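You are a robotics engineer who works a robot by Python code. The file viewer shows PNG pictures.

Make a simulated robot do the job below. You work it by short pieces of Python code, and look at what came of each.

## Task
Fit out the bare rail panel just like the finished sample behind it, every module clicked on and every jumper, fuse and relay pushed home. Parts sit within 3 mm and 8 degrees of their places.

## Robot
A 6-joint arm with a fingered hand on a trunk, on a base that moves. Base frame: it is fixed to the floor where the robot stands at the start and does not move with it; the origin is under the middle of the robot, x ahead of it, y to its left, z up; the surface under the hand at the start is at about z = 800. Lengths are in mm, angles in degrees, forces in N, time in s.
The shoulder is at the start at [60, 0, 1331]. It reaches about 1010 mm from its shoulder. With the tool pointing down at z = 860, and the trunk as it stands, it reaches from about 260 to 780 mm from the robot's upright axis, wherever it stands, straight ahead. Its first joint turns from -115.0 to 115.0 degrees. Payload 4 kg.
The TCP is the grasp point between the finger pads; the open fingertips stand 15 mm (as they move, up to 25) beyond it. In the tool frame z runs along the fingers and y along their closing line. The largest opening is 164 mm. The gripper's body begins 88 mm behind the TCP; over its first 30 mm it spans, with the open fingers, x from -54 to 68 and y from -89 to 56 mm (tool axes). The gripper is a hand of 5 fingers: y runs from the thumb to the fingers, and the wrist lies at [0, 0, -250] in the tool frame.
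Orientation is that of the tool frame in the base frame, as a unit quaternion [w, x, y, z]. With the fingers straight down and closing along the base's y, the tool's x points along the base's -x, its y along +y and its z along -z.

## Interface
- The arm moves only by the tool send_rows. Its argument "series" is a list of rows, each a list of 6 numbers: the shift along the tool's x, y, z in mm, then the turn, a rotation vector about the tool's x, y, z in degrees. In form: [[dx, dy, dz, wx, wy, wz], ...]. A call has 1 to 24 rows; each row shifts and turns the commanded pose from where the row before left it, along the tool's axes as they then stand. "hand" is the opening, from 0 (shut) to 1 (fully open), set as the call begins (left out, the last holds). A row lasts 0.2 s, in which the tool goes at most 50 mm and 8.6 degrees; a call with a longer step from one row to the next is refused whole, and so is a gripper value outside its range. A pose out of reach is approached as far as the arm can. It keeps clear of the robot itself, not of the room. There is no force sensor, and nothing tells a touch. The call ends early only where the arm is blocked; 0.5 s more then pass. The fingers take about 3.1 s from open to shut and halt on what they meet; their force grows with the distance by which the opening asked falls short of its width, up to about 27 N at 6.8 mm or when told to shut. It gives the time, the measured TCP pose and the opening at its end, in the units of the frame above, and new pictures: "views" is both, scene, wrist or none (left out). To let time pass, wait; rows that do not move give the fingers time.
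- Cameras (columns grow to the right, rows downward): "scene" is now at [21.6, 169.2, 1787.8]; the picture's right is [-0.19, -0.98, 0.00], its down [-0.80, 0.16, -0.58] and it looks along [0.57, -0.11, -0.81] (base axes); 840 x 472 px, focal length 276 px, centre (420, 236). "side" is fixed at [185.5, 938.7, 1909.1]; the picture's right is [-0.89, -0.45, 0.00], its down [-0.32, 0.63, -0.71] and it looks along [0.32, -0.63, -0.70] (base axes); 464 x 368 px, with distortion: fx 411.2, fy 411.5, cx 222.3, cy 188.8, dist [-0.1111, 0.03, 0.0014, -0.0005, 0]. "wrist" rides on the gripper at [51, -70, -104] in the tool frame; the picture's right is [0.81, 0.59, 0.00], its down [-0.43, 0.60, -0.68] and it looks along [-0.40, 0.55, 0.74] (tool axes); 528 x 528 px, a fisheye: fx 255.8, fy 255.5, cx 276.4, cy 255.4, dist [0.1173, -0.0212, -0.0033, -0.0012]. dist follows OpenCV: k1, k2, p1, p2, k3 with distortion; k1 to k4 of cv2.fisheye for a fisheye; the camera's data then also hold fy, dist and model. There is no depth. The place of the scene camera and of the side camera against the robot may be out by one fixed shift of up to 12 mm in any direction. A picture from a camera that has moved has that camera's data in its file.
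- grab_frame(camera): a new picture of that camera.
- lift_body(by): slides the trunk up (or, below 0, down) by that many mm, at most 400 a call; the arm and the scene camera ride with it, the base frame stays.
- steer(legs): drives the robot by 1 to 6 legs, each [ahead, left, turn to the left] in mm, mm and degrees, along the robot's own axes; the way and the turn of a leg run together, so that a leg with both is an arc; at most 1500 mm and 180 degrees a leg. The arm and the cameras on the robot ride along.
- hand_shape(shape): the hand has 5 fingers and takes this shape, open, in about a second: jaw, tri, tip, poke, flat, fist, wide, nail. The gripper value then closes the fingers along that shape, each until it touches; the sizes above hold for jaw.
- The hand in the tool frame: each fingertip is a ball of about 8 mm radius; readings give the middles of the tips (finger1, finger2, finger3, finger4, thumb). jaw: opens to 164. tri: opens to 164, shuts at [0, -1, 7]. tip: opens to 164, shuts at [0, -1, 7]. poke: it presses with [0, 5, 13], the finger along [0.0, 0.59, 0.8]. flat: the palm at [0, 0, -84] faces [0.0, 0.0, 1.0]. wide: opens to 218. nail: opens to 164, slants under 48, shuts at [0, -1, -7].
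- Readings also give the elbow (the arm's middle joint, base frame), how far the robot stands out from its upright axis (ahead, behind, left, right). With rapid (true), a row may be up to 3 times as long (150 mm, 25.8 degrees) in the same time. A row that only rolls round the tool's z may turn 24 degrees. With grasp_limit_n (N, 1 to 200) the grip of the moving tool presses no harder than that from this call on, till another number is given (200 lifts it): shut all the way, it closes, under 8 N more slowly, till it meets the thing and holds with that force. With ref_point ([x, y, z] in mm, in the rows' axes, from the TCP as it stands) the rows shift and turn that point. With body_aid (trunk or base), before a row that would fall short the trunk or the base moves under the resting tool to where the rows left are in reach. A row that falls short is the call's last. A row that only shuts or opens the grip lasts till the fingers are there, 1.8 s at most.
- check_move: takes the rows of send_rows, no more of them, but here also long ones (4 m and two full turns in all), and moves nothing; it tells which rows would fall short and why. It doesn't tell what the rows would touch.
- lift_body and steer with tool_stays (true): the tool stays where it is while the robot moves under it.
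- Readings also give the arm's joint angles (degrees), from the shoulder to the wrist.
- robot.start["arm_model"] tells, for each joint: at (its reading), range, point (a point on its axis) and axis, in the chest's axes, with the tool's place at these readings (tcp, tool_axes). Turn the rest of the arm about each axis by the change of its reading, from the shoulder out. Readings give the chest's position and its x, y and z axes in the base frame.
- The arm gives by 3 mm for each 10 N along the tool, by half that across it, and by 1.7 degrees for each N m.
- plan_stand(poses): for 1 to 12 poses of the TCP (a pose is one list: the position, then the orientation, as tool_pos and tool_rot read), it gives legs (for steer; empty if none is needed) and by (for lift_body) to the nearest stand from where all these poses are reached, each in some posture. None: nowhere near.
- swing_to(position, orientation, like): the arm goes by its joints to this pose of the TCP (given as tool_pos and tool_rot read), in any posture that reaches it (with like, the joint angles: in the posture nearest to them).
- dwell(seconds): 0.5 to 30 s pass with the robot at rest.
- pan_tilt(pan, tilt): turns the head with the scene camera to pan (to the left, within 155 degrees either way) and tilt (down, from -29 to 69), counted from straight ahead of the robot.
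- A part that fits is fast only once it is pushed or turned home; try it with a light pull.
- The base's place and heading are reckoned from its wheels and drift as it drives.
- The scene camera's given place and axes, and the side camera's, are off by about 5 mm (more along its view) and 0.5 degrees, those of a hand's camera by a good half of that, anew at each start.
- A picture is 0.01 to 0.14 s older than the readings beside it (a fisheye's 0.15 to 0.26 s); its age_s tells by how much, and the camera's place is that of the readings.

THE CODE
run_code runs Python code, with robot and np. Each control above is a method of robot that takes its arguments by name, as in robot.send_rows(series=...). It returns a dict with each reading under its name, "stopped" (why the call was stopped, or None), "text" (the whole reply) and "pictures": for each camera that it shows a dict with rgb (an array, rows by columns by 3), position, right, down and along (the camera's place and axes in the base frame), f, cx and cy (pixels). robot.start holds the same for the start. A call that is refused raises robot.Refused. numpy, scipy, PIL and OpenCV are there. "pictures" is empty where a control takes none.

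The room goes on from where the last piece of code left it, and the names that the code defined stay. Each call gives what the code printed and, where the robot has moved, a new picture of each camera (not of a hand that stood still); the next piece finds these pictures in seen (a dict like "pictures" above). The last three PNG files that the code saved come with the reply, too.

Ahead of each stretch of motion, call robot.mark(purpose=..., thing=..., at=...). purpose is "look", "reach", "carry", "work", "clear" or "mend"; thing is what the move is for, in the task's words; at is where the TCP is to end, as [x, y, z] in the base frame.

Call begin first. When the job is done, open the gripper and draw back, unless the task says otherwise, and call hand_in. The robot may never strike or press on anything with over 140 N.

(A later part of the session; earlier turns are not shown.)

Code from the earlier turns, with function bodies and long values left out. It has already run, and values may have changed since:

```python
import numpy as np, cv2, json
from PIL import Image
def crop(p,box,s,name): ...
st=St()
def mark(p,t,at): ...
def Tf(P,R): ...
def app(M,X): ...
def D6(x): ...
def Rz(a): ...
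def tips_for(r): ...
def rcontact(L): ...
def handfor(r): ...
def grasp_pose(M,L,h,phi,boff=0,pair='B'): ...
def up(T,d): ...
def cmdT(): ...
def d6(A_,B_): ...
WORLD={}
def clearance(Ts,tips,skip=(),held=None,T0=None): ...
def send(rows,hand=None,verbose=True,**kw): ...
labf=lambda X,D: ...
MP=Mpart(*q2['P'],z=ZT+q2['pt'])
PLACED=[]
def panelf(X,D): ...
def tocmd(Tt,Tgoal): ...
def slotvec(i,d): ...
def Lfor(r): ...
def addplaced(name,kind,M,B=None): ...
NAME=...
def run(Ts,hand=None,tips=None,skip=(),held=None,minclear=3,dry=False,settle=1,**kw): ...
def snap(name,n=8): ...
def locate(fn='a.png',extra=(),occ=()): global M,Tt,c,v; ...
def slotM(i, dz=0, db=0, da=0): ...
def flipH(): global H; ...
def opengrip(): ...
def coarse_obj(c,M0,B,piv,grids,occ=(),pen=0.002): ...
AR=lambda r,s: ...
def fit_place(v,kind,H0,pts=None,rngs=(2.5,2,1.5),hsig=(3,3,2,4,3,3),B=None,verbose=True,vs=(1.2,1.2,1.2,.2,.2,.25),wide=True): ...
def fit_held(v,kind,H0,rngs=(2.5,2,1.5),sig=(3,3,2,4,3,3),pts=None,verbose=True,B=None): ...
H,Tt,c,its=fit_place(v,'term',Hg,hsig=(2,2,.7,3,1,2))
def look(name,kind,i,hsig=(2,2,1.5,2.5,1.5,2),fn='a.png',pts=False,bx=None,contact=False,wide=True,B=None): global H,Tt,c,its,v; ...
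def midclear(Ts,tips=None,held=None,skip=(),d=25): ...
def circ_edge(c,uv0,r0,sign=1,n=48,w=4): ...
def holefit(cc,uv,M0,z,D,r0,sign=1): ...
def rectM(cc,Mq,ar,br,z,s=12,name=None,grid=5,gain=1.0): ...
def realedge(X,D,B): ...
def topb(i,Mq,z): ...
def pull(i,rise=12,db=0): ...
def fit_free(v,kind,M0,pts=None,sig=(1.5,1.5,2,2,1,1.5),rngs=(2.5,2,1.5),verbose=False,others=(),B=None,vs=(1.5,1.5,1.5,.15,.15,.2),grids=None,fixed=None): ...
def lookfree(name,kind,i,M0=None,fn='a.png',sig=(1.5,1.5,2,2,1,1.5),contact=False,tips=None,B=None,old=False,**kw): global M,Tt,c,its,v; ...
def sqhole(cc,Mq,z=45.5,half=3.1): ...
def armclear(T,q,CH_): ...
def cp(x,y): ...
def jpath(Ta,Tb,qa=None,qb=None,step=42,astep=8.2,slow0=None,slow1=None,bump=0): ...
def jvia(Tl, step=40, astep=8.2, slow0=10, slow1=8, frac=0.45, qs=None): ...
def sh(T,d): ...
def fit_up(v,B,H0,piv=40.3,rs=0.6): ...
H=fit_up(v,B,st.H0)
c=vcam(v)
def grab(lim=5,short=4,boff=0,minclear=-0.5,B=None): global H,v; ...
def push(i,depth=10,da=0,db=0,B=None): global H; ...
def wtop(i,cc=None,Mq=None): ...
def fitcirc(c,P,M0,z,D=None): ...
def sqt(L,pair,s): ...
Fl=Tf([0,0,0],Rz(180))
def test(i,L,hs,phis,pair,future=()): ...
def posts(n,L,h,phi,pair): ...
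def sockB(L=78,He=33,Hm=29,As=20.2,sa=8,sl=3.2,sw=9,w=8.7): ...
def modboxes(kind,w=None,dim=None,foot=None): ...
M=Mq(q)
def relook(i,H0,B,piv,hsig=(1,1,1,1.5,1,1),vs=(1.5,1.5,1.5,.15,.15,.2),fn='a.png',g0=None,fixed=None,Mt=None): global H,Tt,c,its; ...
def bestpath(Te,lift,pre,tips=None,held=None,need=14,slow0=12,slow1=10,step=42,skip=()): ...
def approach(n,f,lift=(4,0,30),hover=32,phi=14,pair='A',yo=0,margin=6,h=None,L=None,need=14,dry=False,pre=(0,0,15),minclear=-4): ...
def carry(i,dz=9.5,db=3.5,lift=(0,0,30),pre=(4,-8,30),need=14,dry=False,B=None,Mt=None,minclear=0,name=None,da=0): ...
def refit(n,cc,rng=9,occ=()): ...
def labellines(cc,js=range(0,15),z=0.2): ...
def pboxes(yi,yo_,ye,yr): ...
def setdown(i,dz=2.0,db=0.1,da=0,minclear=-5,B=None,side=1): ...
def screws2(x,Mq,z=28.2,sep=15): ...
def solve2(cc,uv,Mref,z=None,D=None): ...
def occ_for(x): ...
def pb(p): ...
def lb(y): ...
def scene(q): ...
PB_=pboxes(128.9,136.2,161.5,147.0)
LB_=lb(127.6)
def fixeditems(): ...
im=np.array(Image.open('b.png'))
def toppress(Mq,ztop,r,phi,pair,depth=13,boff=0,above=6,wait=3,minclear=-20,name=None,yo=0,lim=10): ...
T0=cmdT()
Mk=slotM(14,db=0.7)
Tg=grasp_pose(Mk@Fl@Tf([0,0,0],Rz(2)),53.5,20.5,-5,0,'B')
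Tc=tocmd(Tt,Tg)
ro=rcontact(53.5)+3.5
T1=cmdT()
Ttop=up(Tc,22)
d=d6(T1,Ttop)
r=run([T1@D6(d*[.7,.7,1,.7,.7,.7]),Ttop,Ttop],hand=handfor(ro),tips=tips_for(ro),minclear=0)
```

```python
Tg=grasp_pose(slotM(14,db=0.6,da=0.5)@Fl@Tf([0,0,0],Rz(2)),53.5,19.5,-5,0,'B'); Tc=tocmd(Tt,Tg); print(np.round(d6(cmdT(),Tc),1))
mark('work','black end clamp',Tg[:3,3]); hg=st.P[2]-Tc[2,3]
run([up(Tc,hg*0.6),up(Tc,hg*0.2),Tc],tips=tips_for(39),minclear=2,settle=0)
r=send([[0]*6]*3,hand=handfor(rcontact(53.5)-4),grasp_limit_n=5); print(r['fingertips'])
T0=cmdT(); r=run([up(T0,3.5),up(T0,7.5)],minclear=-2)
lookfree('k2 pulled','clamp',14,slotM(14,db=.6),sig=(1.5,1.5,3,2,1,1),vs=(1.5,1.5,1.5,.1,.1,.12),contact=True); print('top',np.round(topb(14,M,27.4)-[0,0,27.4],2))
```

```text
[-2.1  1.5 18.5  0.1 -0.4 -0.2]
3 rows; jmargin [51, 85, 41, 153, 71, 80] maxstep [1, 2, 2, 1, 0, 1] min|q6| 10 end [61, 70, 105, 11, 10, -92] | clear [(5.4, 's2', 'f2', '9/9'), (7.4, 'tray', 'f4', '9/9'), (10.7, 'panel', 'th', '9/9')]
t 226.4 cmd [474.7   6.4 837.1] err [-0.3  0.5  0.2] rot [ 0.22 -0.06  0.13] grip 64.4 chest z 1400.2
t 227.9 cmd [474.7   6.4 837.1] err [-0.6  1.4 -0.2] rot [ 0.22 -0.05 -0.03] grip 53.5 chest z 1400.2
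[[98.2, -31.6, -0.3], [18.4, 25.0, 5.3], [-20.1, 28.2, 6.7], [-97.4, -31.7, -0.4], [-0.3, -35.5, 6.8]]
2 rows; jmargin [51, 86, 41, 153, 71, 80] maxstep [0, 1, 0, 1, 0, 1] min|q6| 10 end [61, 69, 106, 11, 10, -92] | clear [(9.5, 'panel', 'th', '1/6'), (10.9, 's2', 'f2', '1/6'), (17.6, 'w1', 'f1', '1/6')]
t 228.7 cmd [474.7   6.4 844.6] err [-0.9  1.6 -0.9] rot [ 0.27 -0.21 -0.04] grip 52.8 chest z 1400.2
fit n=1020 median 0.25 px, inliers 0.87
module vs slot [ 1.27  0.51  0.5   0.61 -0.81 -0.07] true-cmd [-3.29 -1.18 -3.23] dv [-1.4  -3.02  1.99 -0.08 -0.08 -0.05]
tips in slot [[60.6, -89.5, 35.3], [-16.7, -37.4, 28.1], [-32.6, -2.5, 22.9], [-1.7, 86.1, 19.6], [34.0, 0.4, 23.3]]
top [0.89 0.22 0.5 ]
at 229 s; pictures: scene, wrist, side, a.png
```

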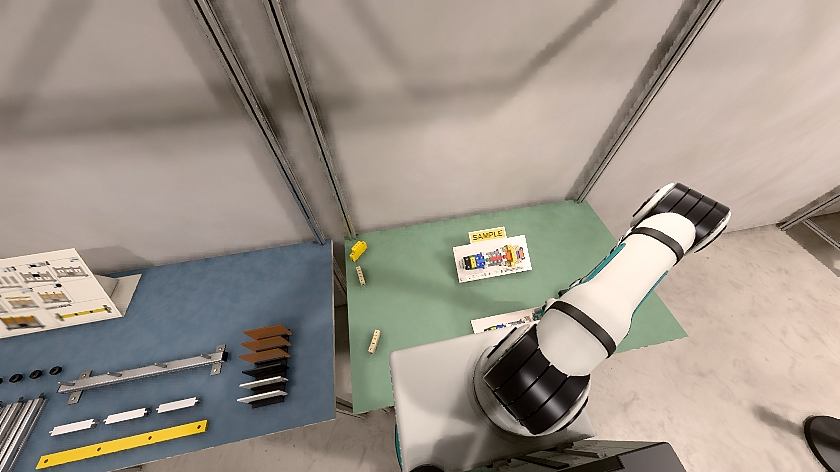

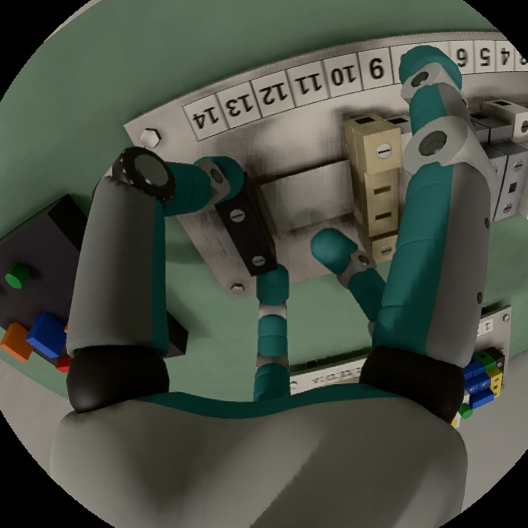

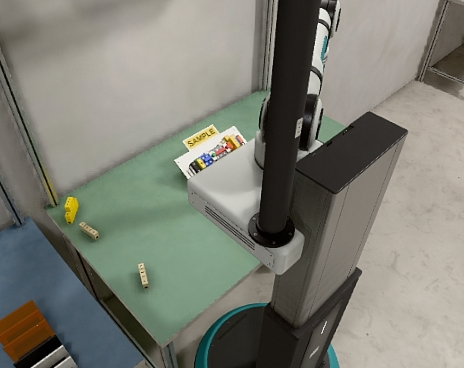

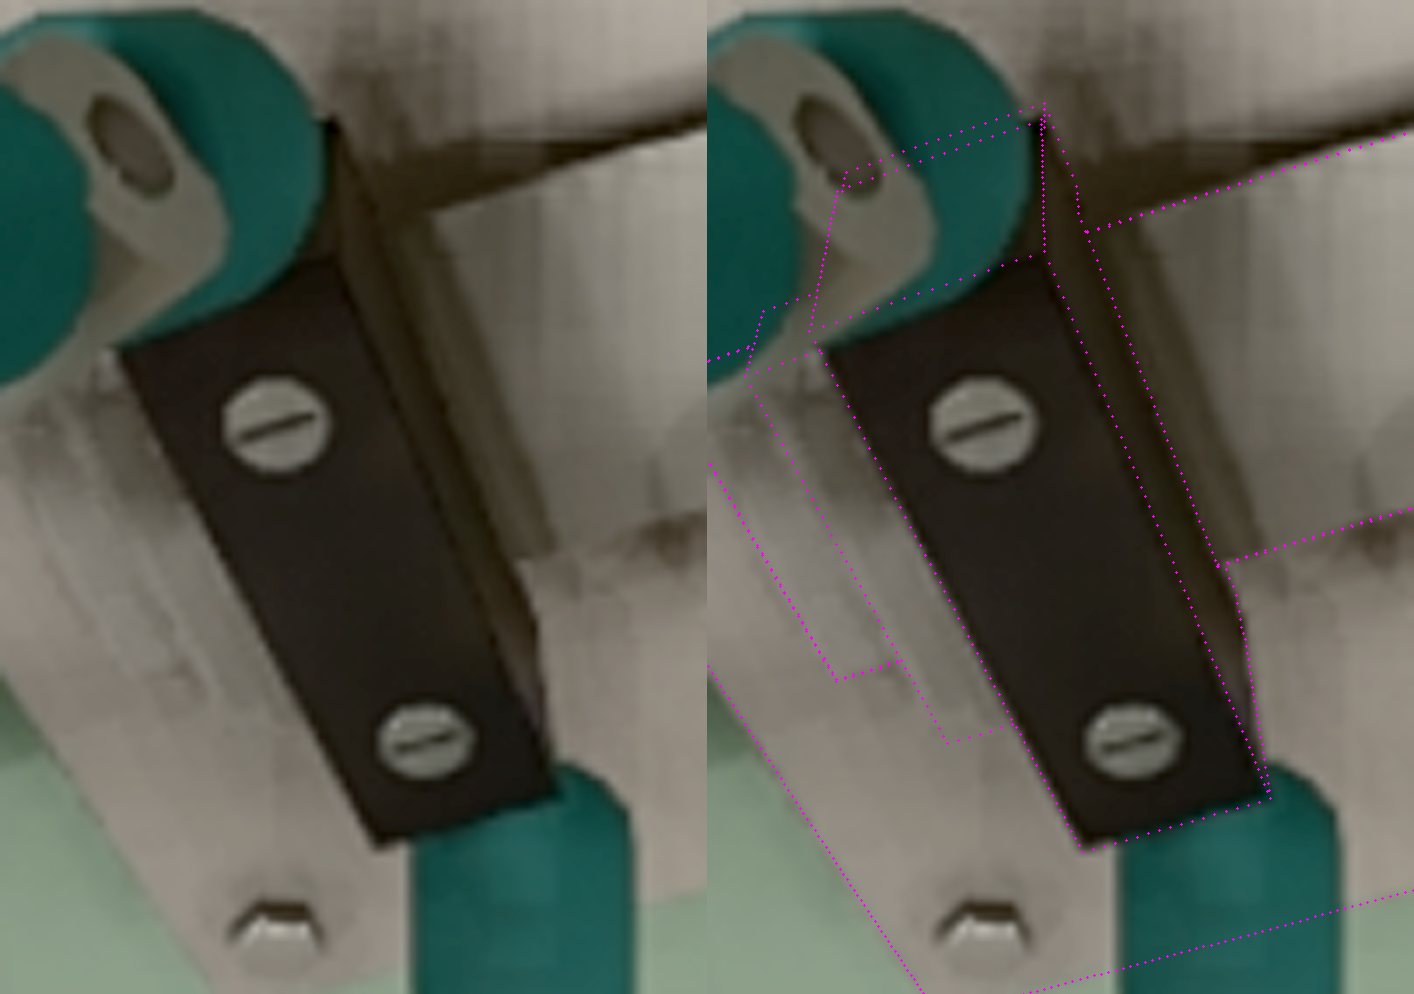

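```python
r=run([sh(cmdT(),slotvec(14,[0,2.8,-2.5]))],minclear=-2)
lookfree('k2 eased','clamp',14,slotM(14,db=1.2),sig=(1.5,1.5,3,2,1,1),vs=(1.5,1.5,1.5,.1,.1,.12),contact=True); print('top',np.round(topb(14,M,27.4)-[0,0,27.4],2))
```

```text
1 rows; jmargin [51, 86, 42, 153, 71, 80] maxstep [0, 1, 1, 2, 0, 2] min|q6| 10 end [61, 69, 105, 11, 10, -92] | clear [(9.2, 'panel', 'th', '3/3'), (11.2, 's2', 'f1', '3/3'), (14.9, 'w1', 'f1', '3/3')]
t 229.4 cmd [474.7   3.6 842.1] err [-1.7  1.7 -0.4] rot [ 0.32 -0.1  -0.11] grip 52.9 chest z 1400.3
fit n=1008 median 0.23 px, inliers 0.89
module vs slot [ 1.12  0.6   0.67 -0.49 -0.78  0.05] true-cmd [-3.75  0.2   0.06] dv [-0.98 -2.45  0.02 -0.1  -0.13 -0.07]
tips in slot [[60.9, -88.2, 36.1], [-16.2, -36.0, 28.9], [-31.2, -1.8, 25.2], [-1.2, 87.5, 20.3], [34.4, 1.8, 24.1]]
top [0.75 0.84 0.66]
at 229 s; pictures: scene, wrist, side, a.png
```

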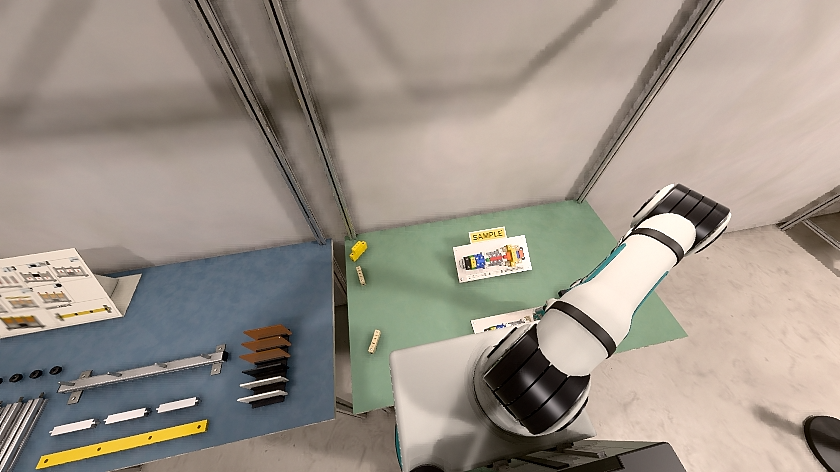

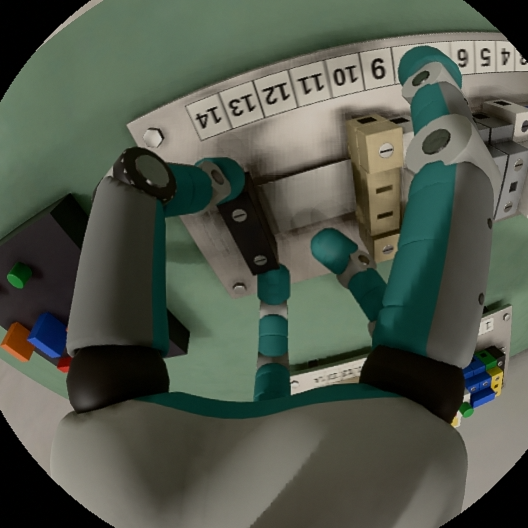

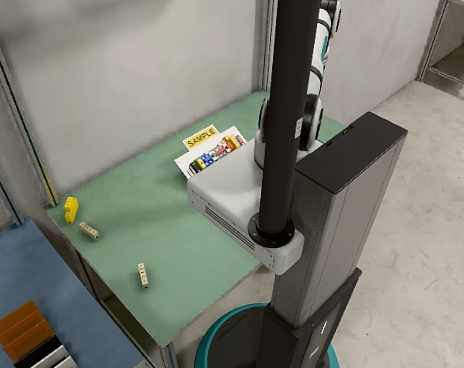

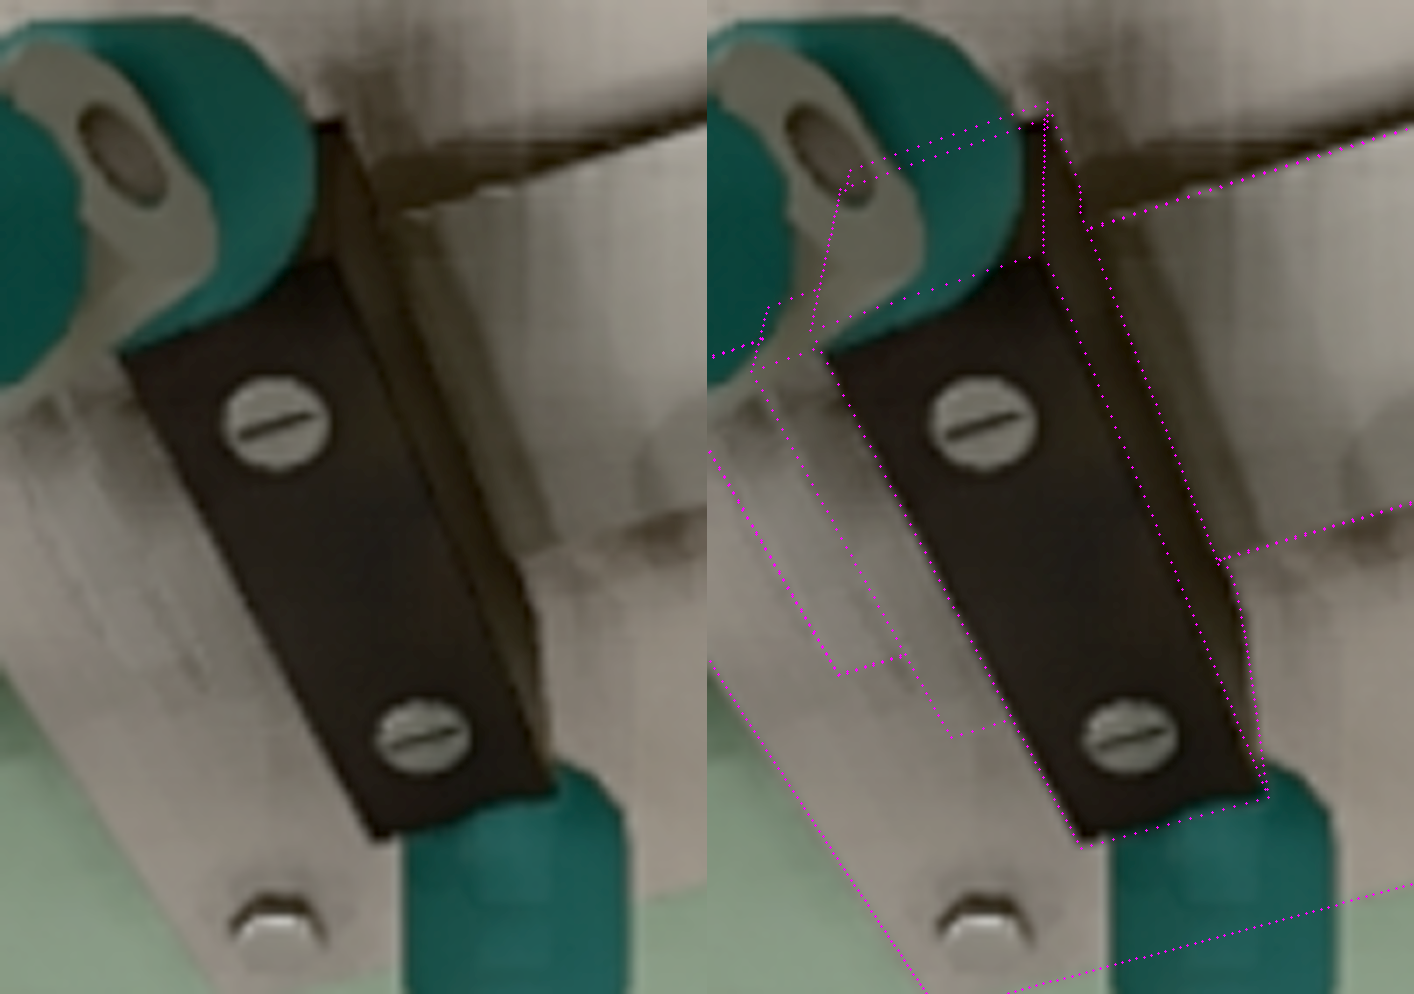

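```python
addplaced('k2','clamp',slotM(14,db=0.65))
st.gr=(53.5,21,-5); mark('clear','black end clamp',st.P+[0,0,20]); send([[0]*6],hand=handfor(39.5),verbose=False)
approach('s3',0,lift=(0,0,50),hover=34,phi=-15,pair='B',margin=5,h=28,dry=True)
```

```text
path ('cart', 0, 0, (0, 45)) [(24.2, 'w1', 'th', '15/151'), (33.8, 'g3', 'th', '20/151')] arm 88
21 rows; jmargin [51, 72, 23, 111, 48, 71] maxstep [6, 5, 8, 9, 3, 7] min|q6| 8 end [-26, 80, 67, 27, 33, -26] | clear [(0.3, 's2', 'f2', '1/63'), (14.3, 'k2', 'th', '1/63'), (15.9, 'tray', 'f4', '1/63')]
at 231 s; pictures: scene, wrist, side
```

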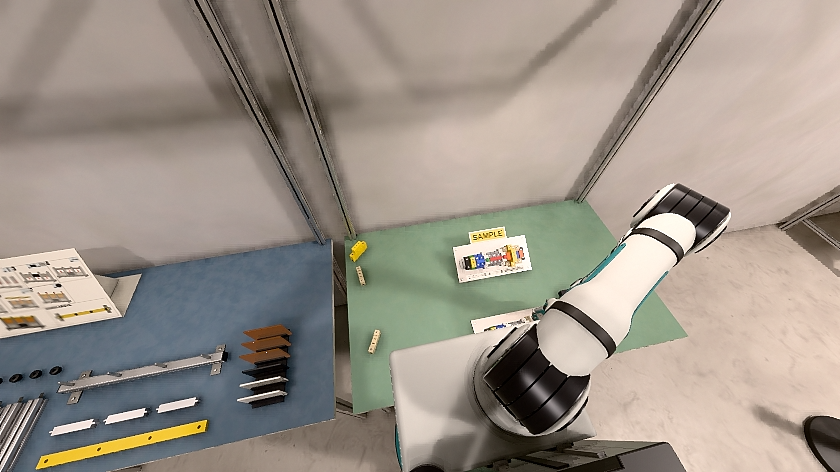

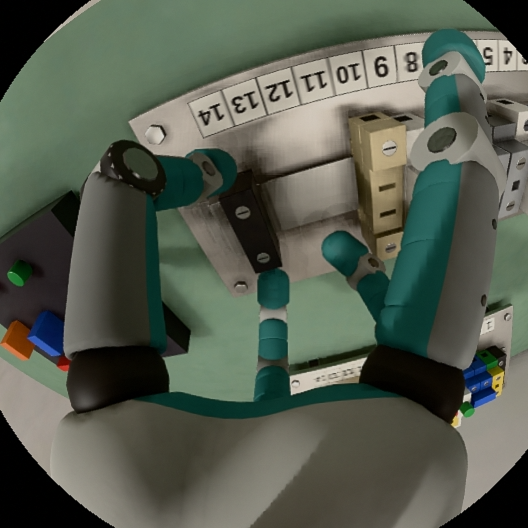

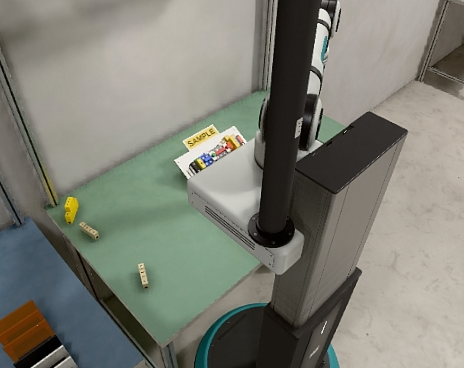

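```python
approach('s3',0,lift=(0,0,50),hover=34,phi=-15,pair='B',margin=5,h=28)
locate(extra=[WORLD['y']])
```

```text
path ('cart', 0, 0, (0, 45)) [(24.2, 'w1', 'th', '15/151'), (33.8, 'g3', 'th', '20/151')] arm 88
21 rows; jmargin [51, 72, 23, 111, 48, 71] maxstep [6, 5, 8, 9, 3, 7] min|q6| 8 end [-26, 80, 67, 27, 33, -26] | clear [(0.3, 's2', 'f2', '1/63'), (14.3, 'k2', 'th', '1/63'), (15.9, 'tray', 'f4', '1/63')]
t 236.4 cmd [817.8 677.3 872.7] err [-1.4  1.4  0.6] rot [-0.05  0.03  0.03] grip 94.2 chest z 1399.0
vs cmd: reading [ 2.05 -0.56 -0.14  0.06 -0.02 -0.02] cam [ 1.69 -2.95 -1.27 -0.09 -0.02 -0.01]
fit n=134 median 0.11 px, inliers 1.00
vs expected [ 0.76 -0.14 -0.39  0.    0.   -0.07] z -0.39
at 236 s; pictures: scene, wrist, side, a.png
```

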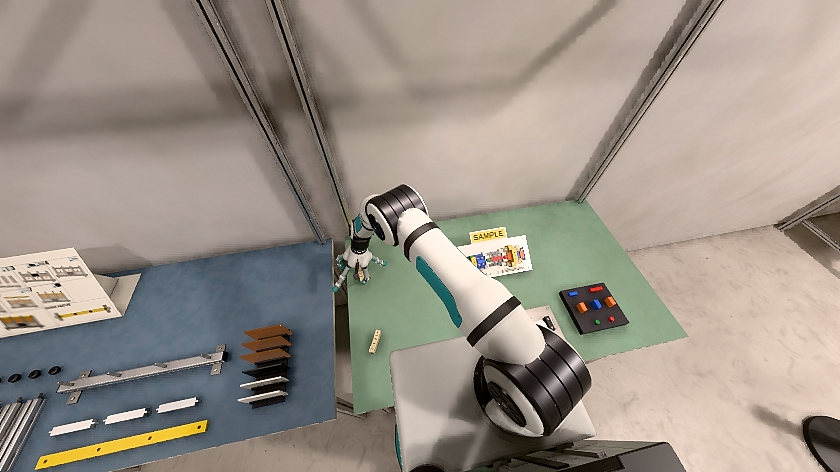

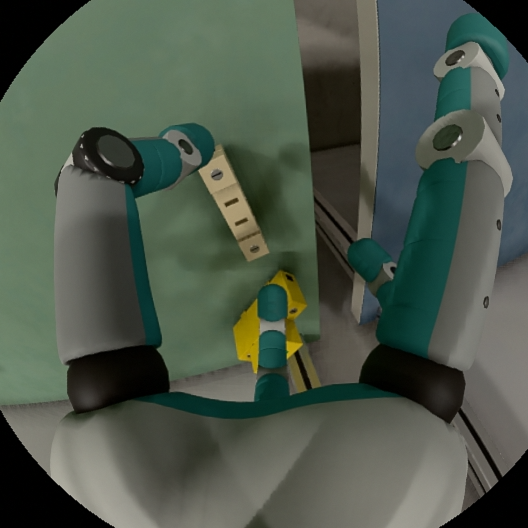

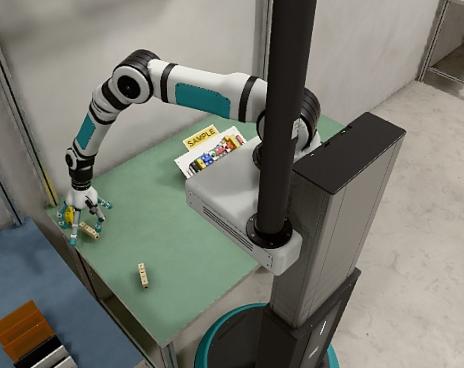

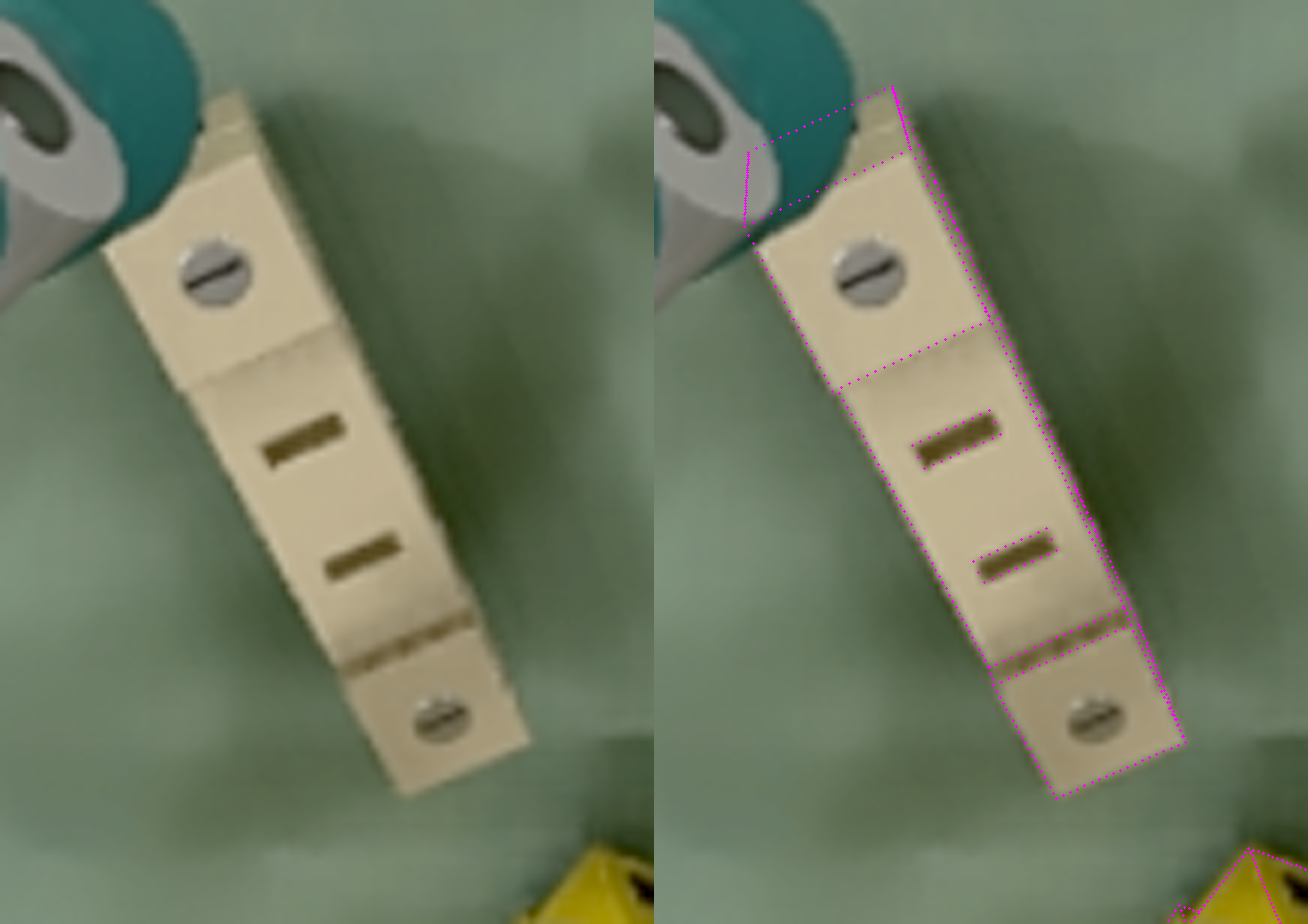

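```python
grab(lim=2.5,boff=0); flipH(); print('tips flipped',np.round(app(np.linalg.inv(H),np.array(st.r['fingertips'])),1).tolist())
carry(13,dz=11,db=-4,pre=(0,6,40),dry=True)
```

```text
to grasp [-9.8 -1.  33.2 -0.   0.   0.1]
3 rows; jmargin [87, 70, 59, 137, 48, 146] maxstep [0, 4, 4, 1, 1, 1] min|q6| 32 end [-25, 85, 61, 27, 33, -26] | clear [(3.9, 's3', 'th', '7/9'), (8.3, 'table', 'f4', '9/9'), (19.8, 'y', 'f3', '9/9')]
t 237.4 cmd [819.9 677.  838.1] err [-1.6  1.8 -0.8] rot [-0.17  0.06  0.03] grip 94.2 chest z 1399.0
grip 78.3 [[105.9, -34.0, -4.1], [26.8, 36.7, 6.9], [-28.3, 39.9, 7.3], [-104.6, -33.1, -4.1], [0.1, -47.1, 7.1]]
fit n=154 median 0.14 px, inliers 0.99
  dh [ 2.14  0.78  0.59  0.07  0.01 -0.02]
tips in module [[-67.3, 98.5, 65.3], [24.5, 49.8, 40.9], [44.5, 0.3, 27.3], [-1.3, -94.6, 13.8], [-47.0, 0.3, 27.5]]
tips flipped [[67.3, -98.5, 65.3], [-24.5, -49.8, 40.9], [-44.5, -0.3, 27.3], [1.3, 94.6, 13.8], [47.0, -0.3, 27.5]]
path ('cart', 0, 15, (0, 45)) [(14.8, 'w1', 'held', '162/166'), (24.5, 'g3', 'held', '156/166')] arm 85
24 rows; jmargin [49, 72, 23, 102, 48, 67] maxstep [6, 5, 9, 7, 3, 8] min|q6| 15 end [63, 68, 104, 18, 22, -99] | clear [(3.5, 'w1', 'f2', '71/72'), (4.4, 'table', 'held', '1/72'), (5.5, 'k2', 'held', '72/72')]
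at 239 s; pictures: scene, wrist, side, b.png
```

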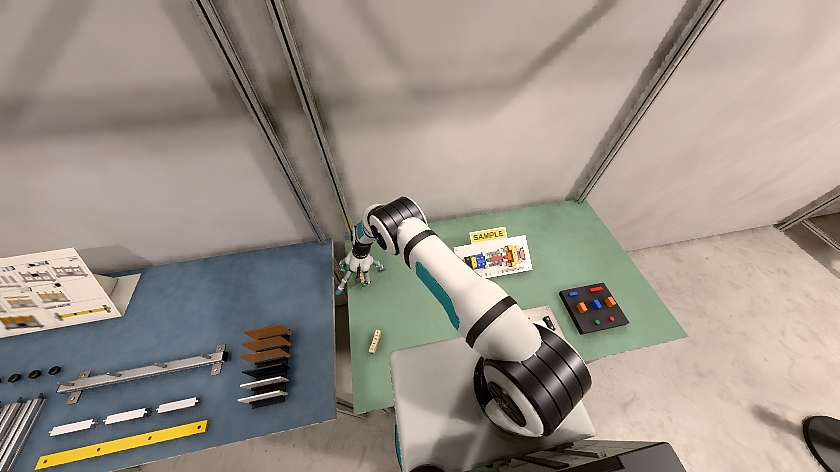

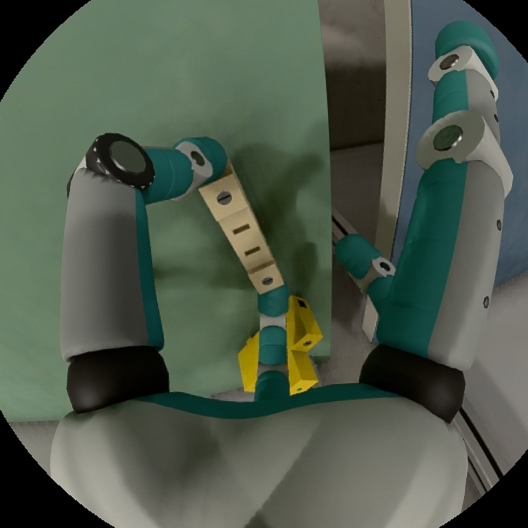

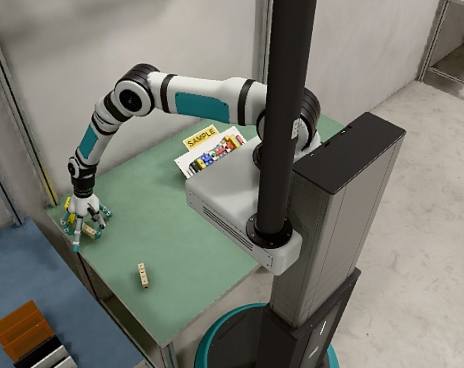

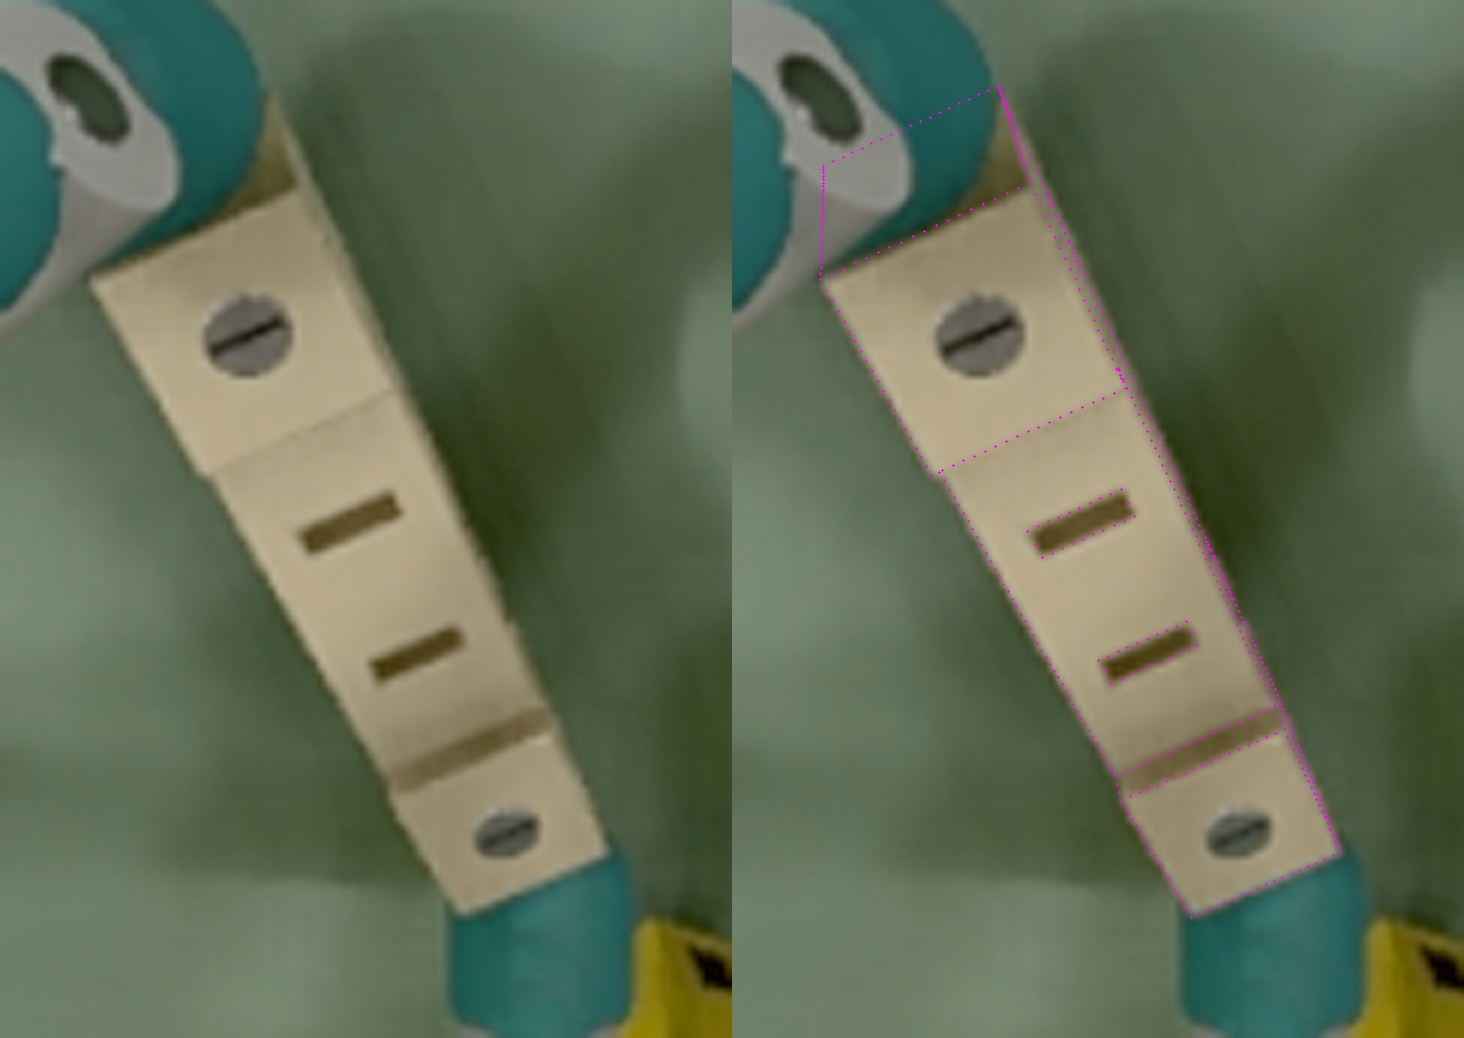

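```python
carry(13,dz=11,db=-4,da=-1.5,pre=(3,3,42))
B=modboxes('sock'); v=snap('s3 over'); relook(13,H,B,28,hsig=(1.5,1.5,1.2,2.5,1,1.5),vs=(1.5,1.5,1.5,.08,.08,.12))
```

```text
path ('cart', 0, 15, (0, 45)) [(17.2, 'w1', 'held', '161/166'), (26.5, 'g3', 'held', '155/166')] arm 89
24 rows; jmargin [49, 72, 23, 104, 48, 69] maxstep [6, 5, 9, 7, 3, 7] min|q6| 16 end [63, 68, 104, 18, 22, -99] | clear [(4.4, 'table', 'held', '1/72'), (4.5, 'w1', 'f2', '72/72'), (5.5, 'k2', 'held', '72/72')]
t 245.2 cmd [471.5  28.4 859.3] err [-1.1  1.6  0.4] rot [0.07 0.04 0.29] grip 78.4 chest z 1400.1
[[105.8, -35.5, -5.2], [26.8, 36.7, 6.9], [-28.2, 38.4, 7.2], [-104.0, -33.0, -2.8], [-0.5, -47.8, 6.4]]
fit n=1681 median 0.26 px, inliers 0.86
  dv [-0.52 -2.75  0.03 -0.2  -0.04 -0.05] dh [-0.76  0.24 -0.4  -0.83 -0.58 -0.18]
vs place [ 1.1  -3.85 10.15 -0.83 -0.4   0.05]  tool true-cmd [-3.25 -0.31 -0.47]
tips in part [[70.1, -98.3, 64.5], [-23.4, -50.3, 40.8], [-42.3, -0.3, 28.1], [1.7, 93.7, 14.4], [48.2, 0.5, 27.9]]
at 245 s; pictures: scene, wrist, side, a.png
```

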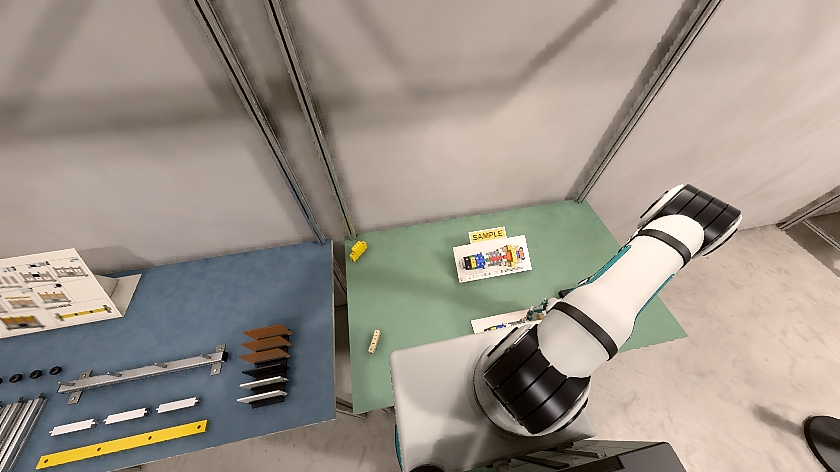

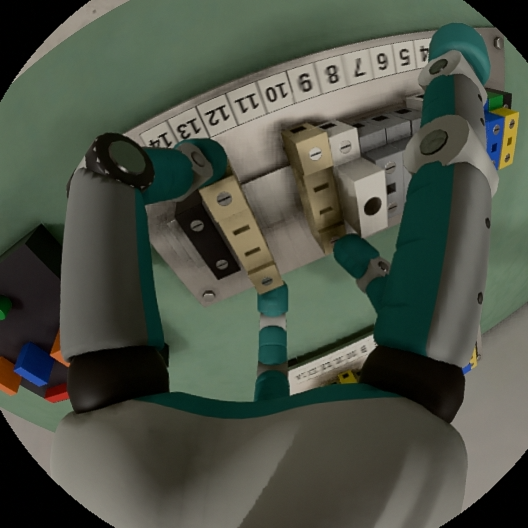

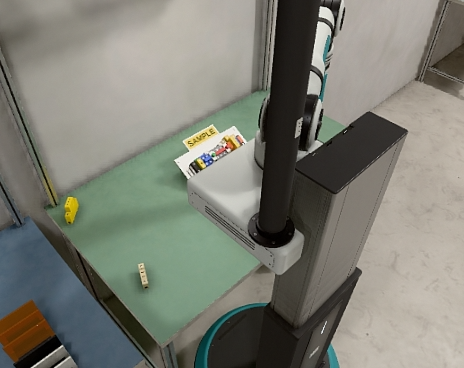

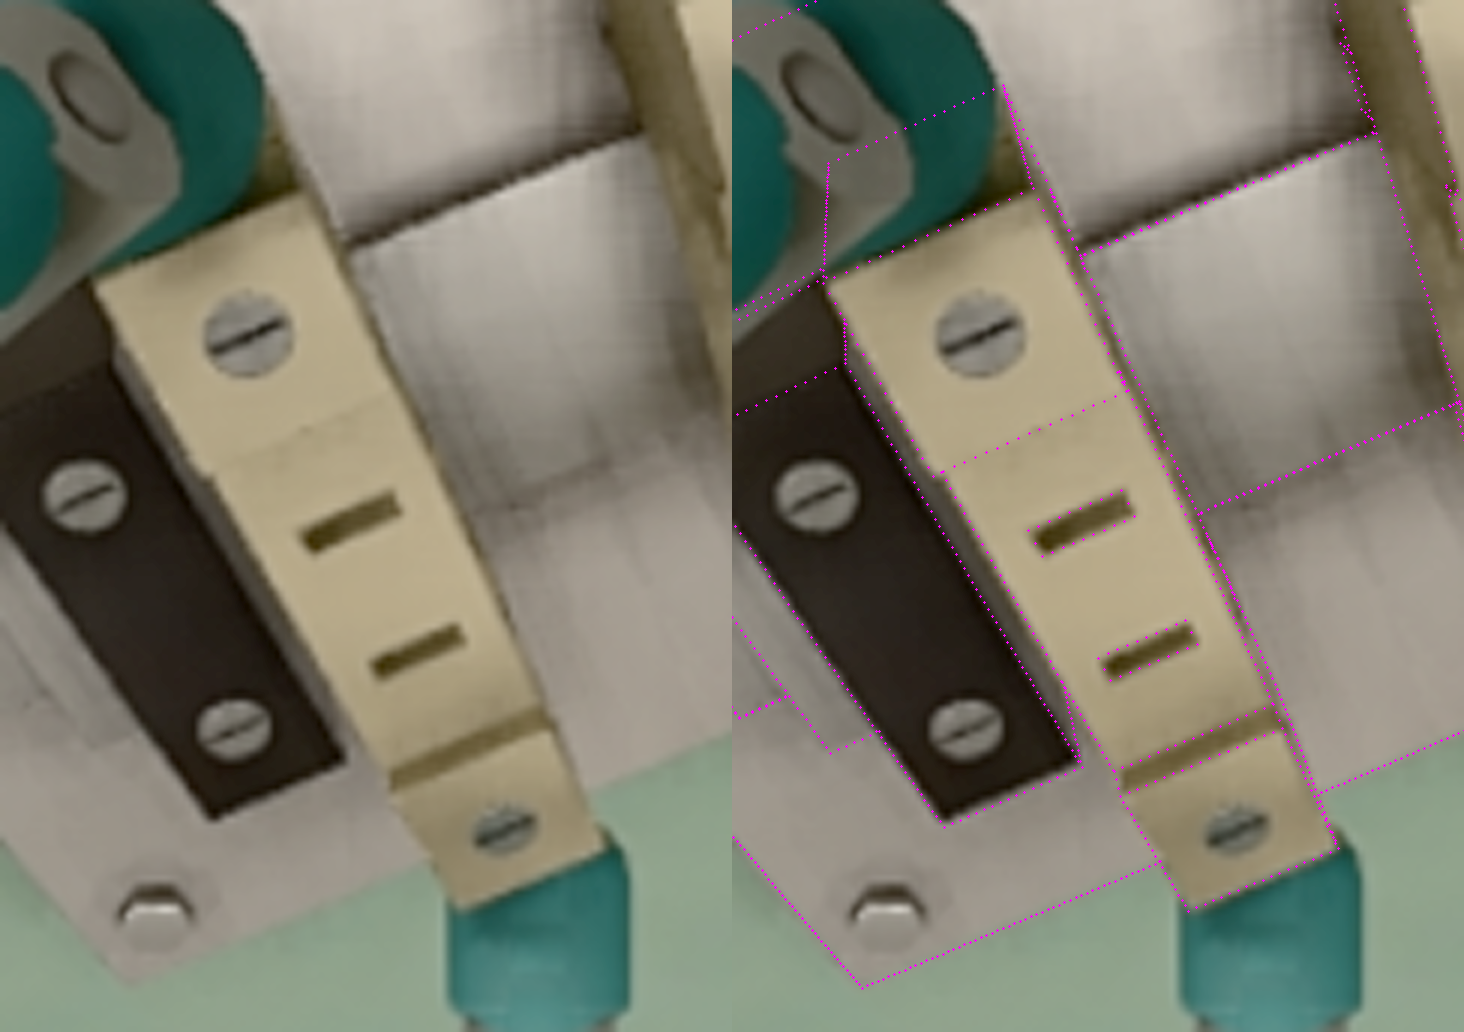

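```python
setdown(13,db=1.4,dz=1.4,side=-1)
v=snap('s3 set'); relook(13,H,B,28,vs=(1.5,1.5,1.5,.08,.08,.12)); print('top',np.round(topb(13,Tt@H,32.8)-[0,0,32.8],2))
```

```text
5 rows; jmargin [49, 86, 43, 145, 60, 72] maxstep [0, 1, 1, 0, 0, 0] min|q6| 21 end [63, 69, 103, 19, 21, -100] | clear [(0.0, 'panel', 'held', '11/15'), (0.3, 'k2', 'held', '15/15'), (1.8, 's2', 'f2', '15/15')]
t 246.5 cmd [472.3  23.7 850.4] err [-0.8  0.7  0.9] rot [0.24 0.12 0.39] grip 78.4 chest z 1400.2
fit n=1521 median 0.27 px, inliers 0.86
  dv [ 0.25 -2.79 -1.15 -0.27 -0.02 -0.05] dh [-0.34 -0.24  0.98  0.65  0.29  0.3 ]
vs place [-0.81  1.36  4.6   0.42  0.33  0.35]  tool true-cmd [-2.92 -0.35  1.79]
tips in part [[69.7, -98.0, 65.0], [-23.4, -49.8, 40.3], [-43.3, -0.3, 27.2], [2.6, 93.7, 12.4], [47.1, -0.2, 27.7]]
top [-0.62  1.12  4.59]
at 247 s; pictures: scene, wrist, side, a.png
```

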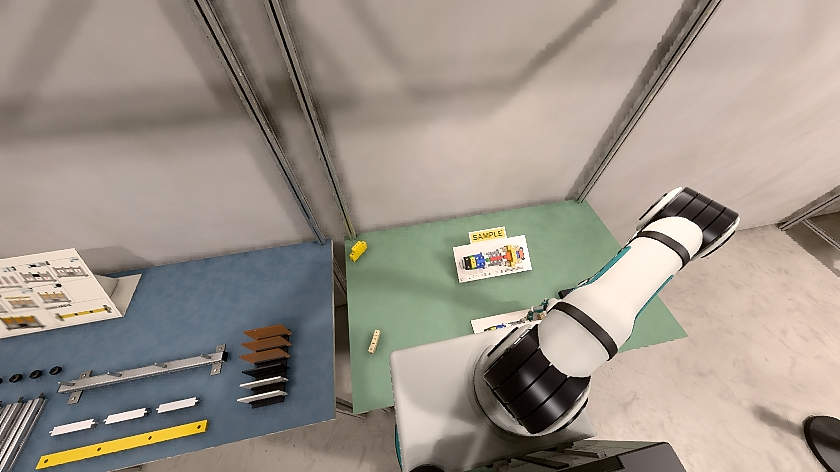

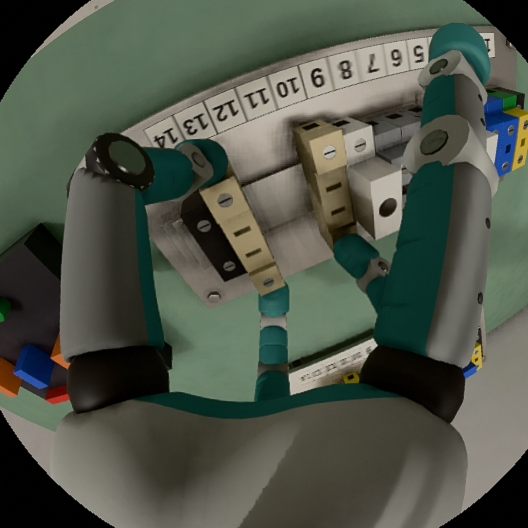

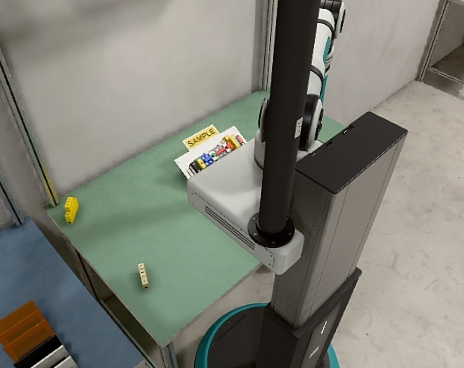

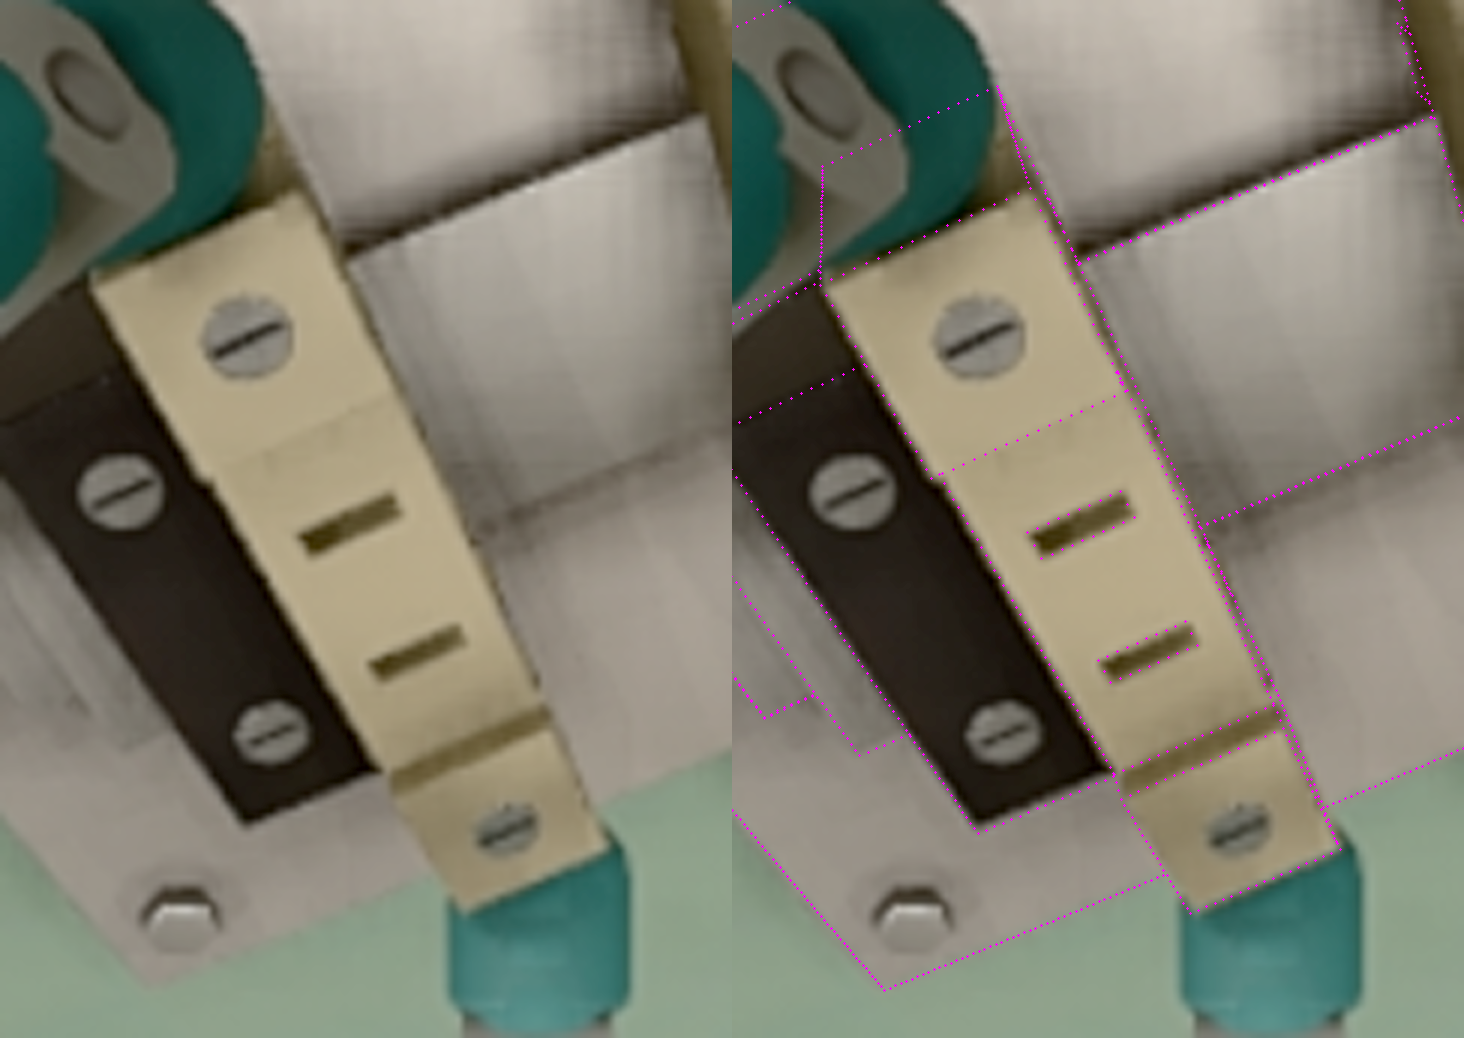

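```python
mark('work','relay socket',st.P+[0,0,10])
send([[0]*6],hand=handfor(rcontact(79)+2),verbose=False,grasp_limit_n=10)
T0=cmdT(); r=run([up(T0,8),up(T0,20)],tips=tips_for(52),minclear=-1)
lookfree('s3 standing','sock',13,slotM(13,dz=4,db=1.2),sig=(1,1.5,2,2,1,1),vs=(1.5,1.5,1.5,.08,.08,.12)); print('top',np.round(topb(13,M,32.8)-[0,0,32.8],2))
```

```text
2 rows; jmargin [49, 84, 41, 145, 59, 72] maxstep [0, 2, 1, 0, 0, 0] min|q6| 21 end [63, 66, 106, 18, 22, -99] | clear [(6.2, 's2', 'f2', '1/6'), (7.6, 'w1', 'f2', '3/6'), (16.1, 'k2', 'th', '1/6')]
t 248.8 cmd [472.3  23.7 870.4] err [-0.   0.2 -0.7] rot [0.25 0.13 0.31] grip 88.0 chest z 1400.1
fit n=1424 median 0.28 px, inliers 0.88
module vs slot [-0.07  2.89  2.15  2.44  0.55  0.61] true-cmd [-3.29 -0.54 -1.44] dv [-0.32 -3.33  1.09 -0.15 -0.06 -0.08]
tips in slot [[72.9, -101.2, 91.1], [-26.9, -53.8, 62.9], [-47.5, 2.9, 48.4], [3.5, 106.0, 40.3], [52.9, 2.3, 47.9]]
top [0.25 1.5  2.12]
at 249 s; pictures: scene, wrist, side, a.png
```

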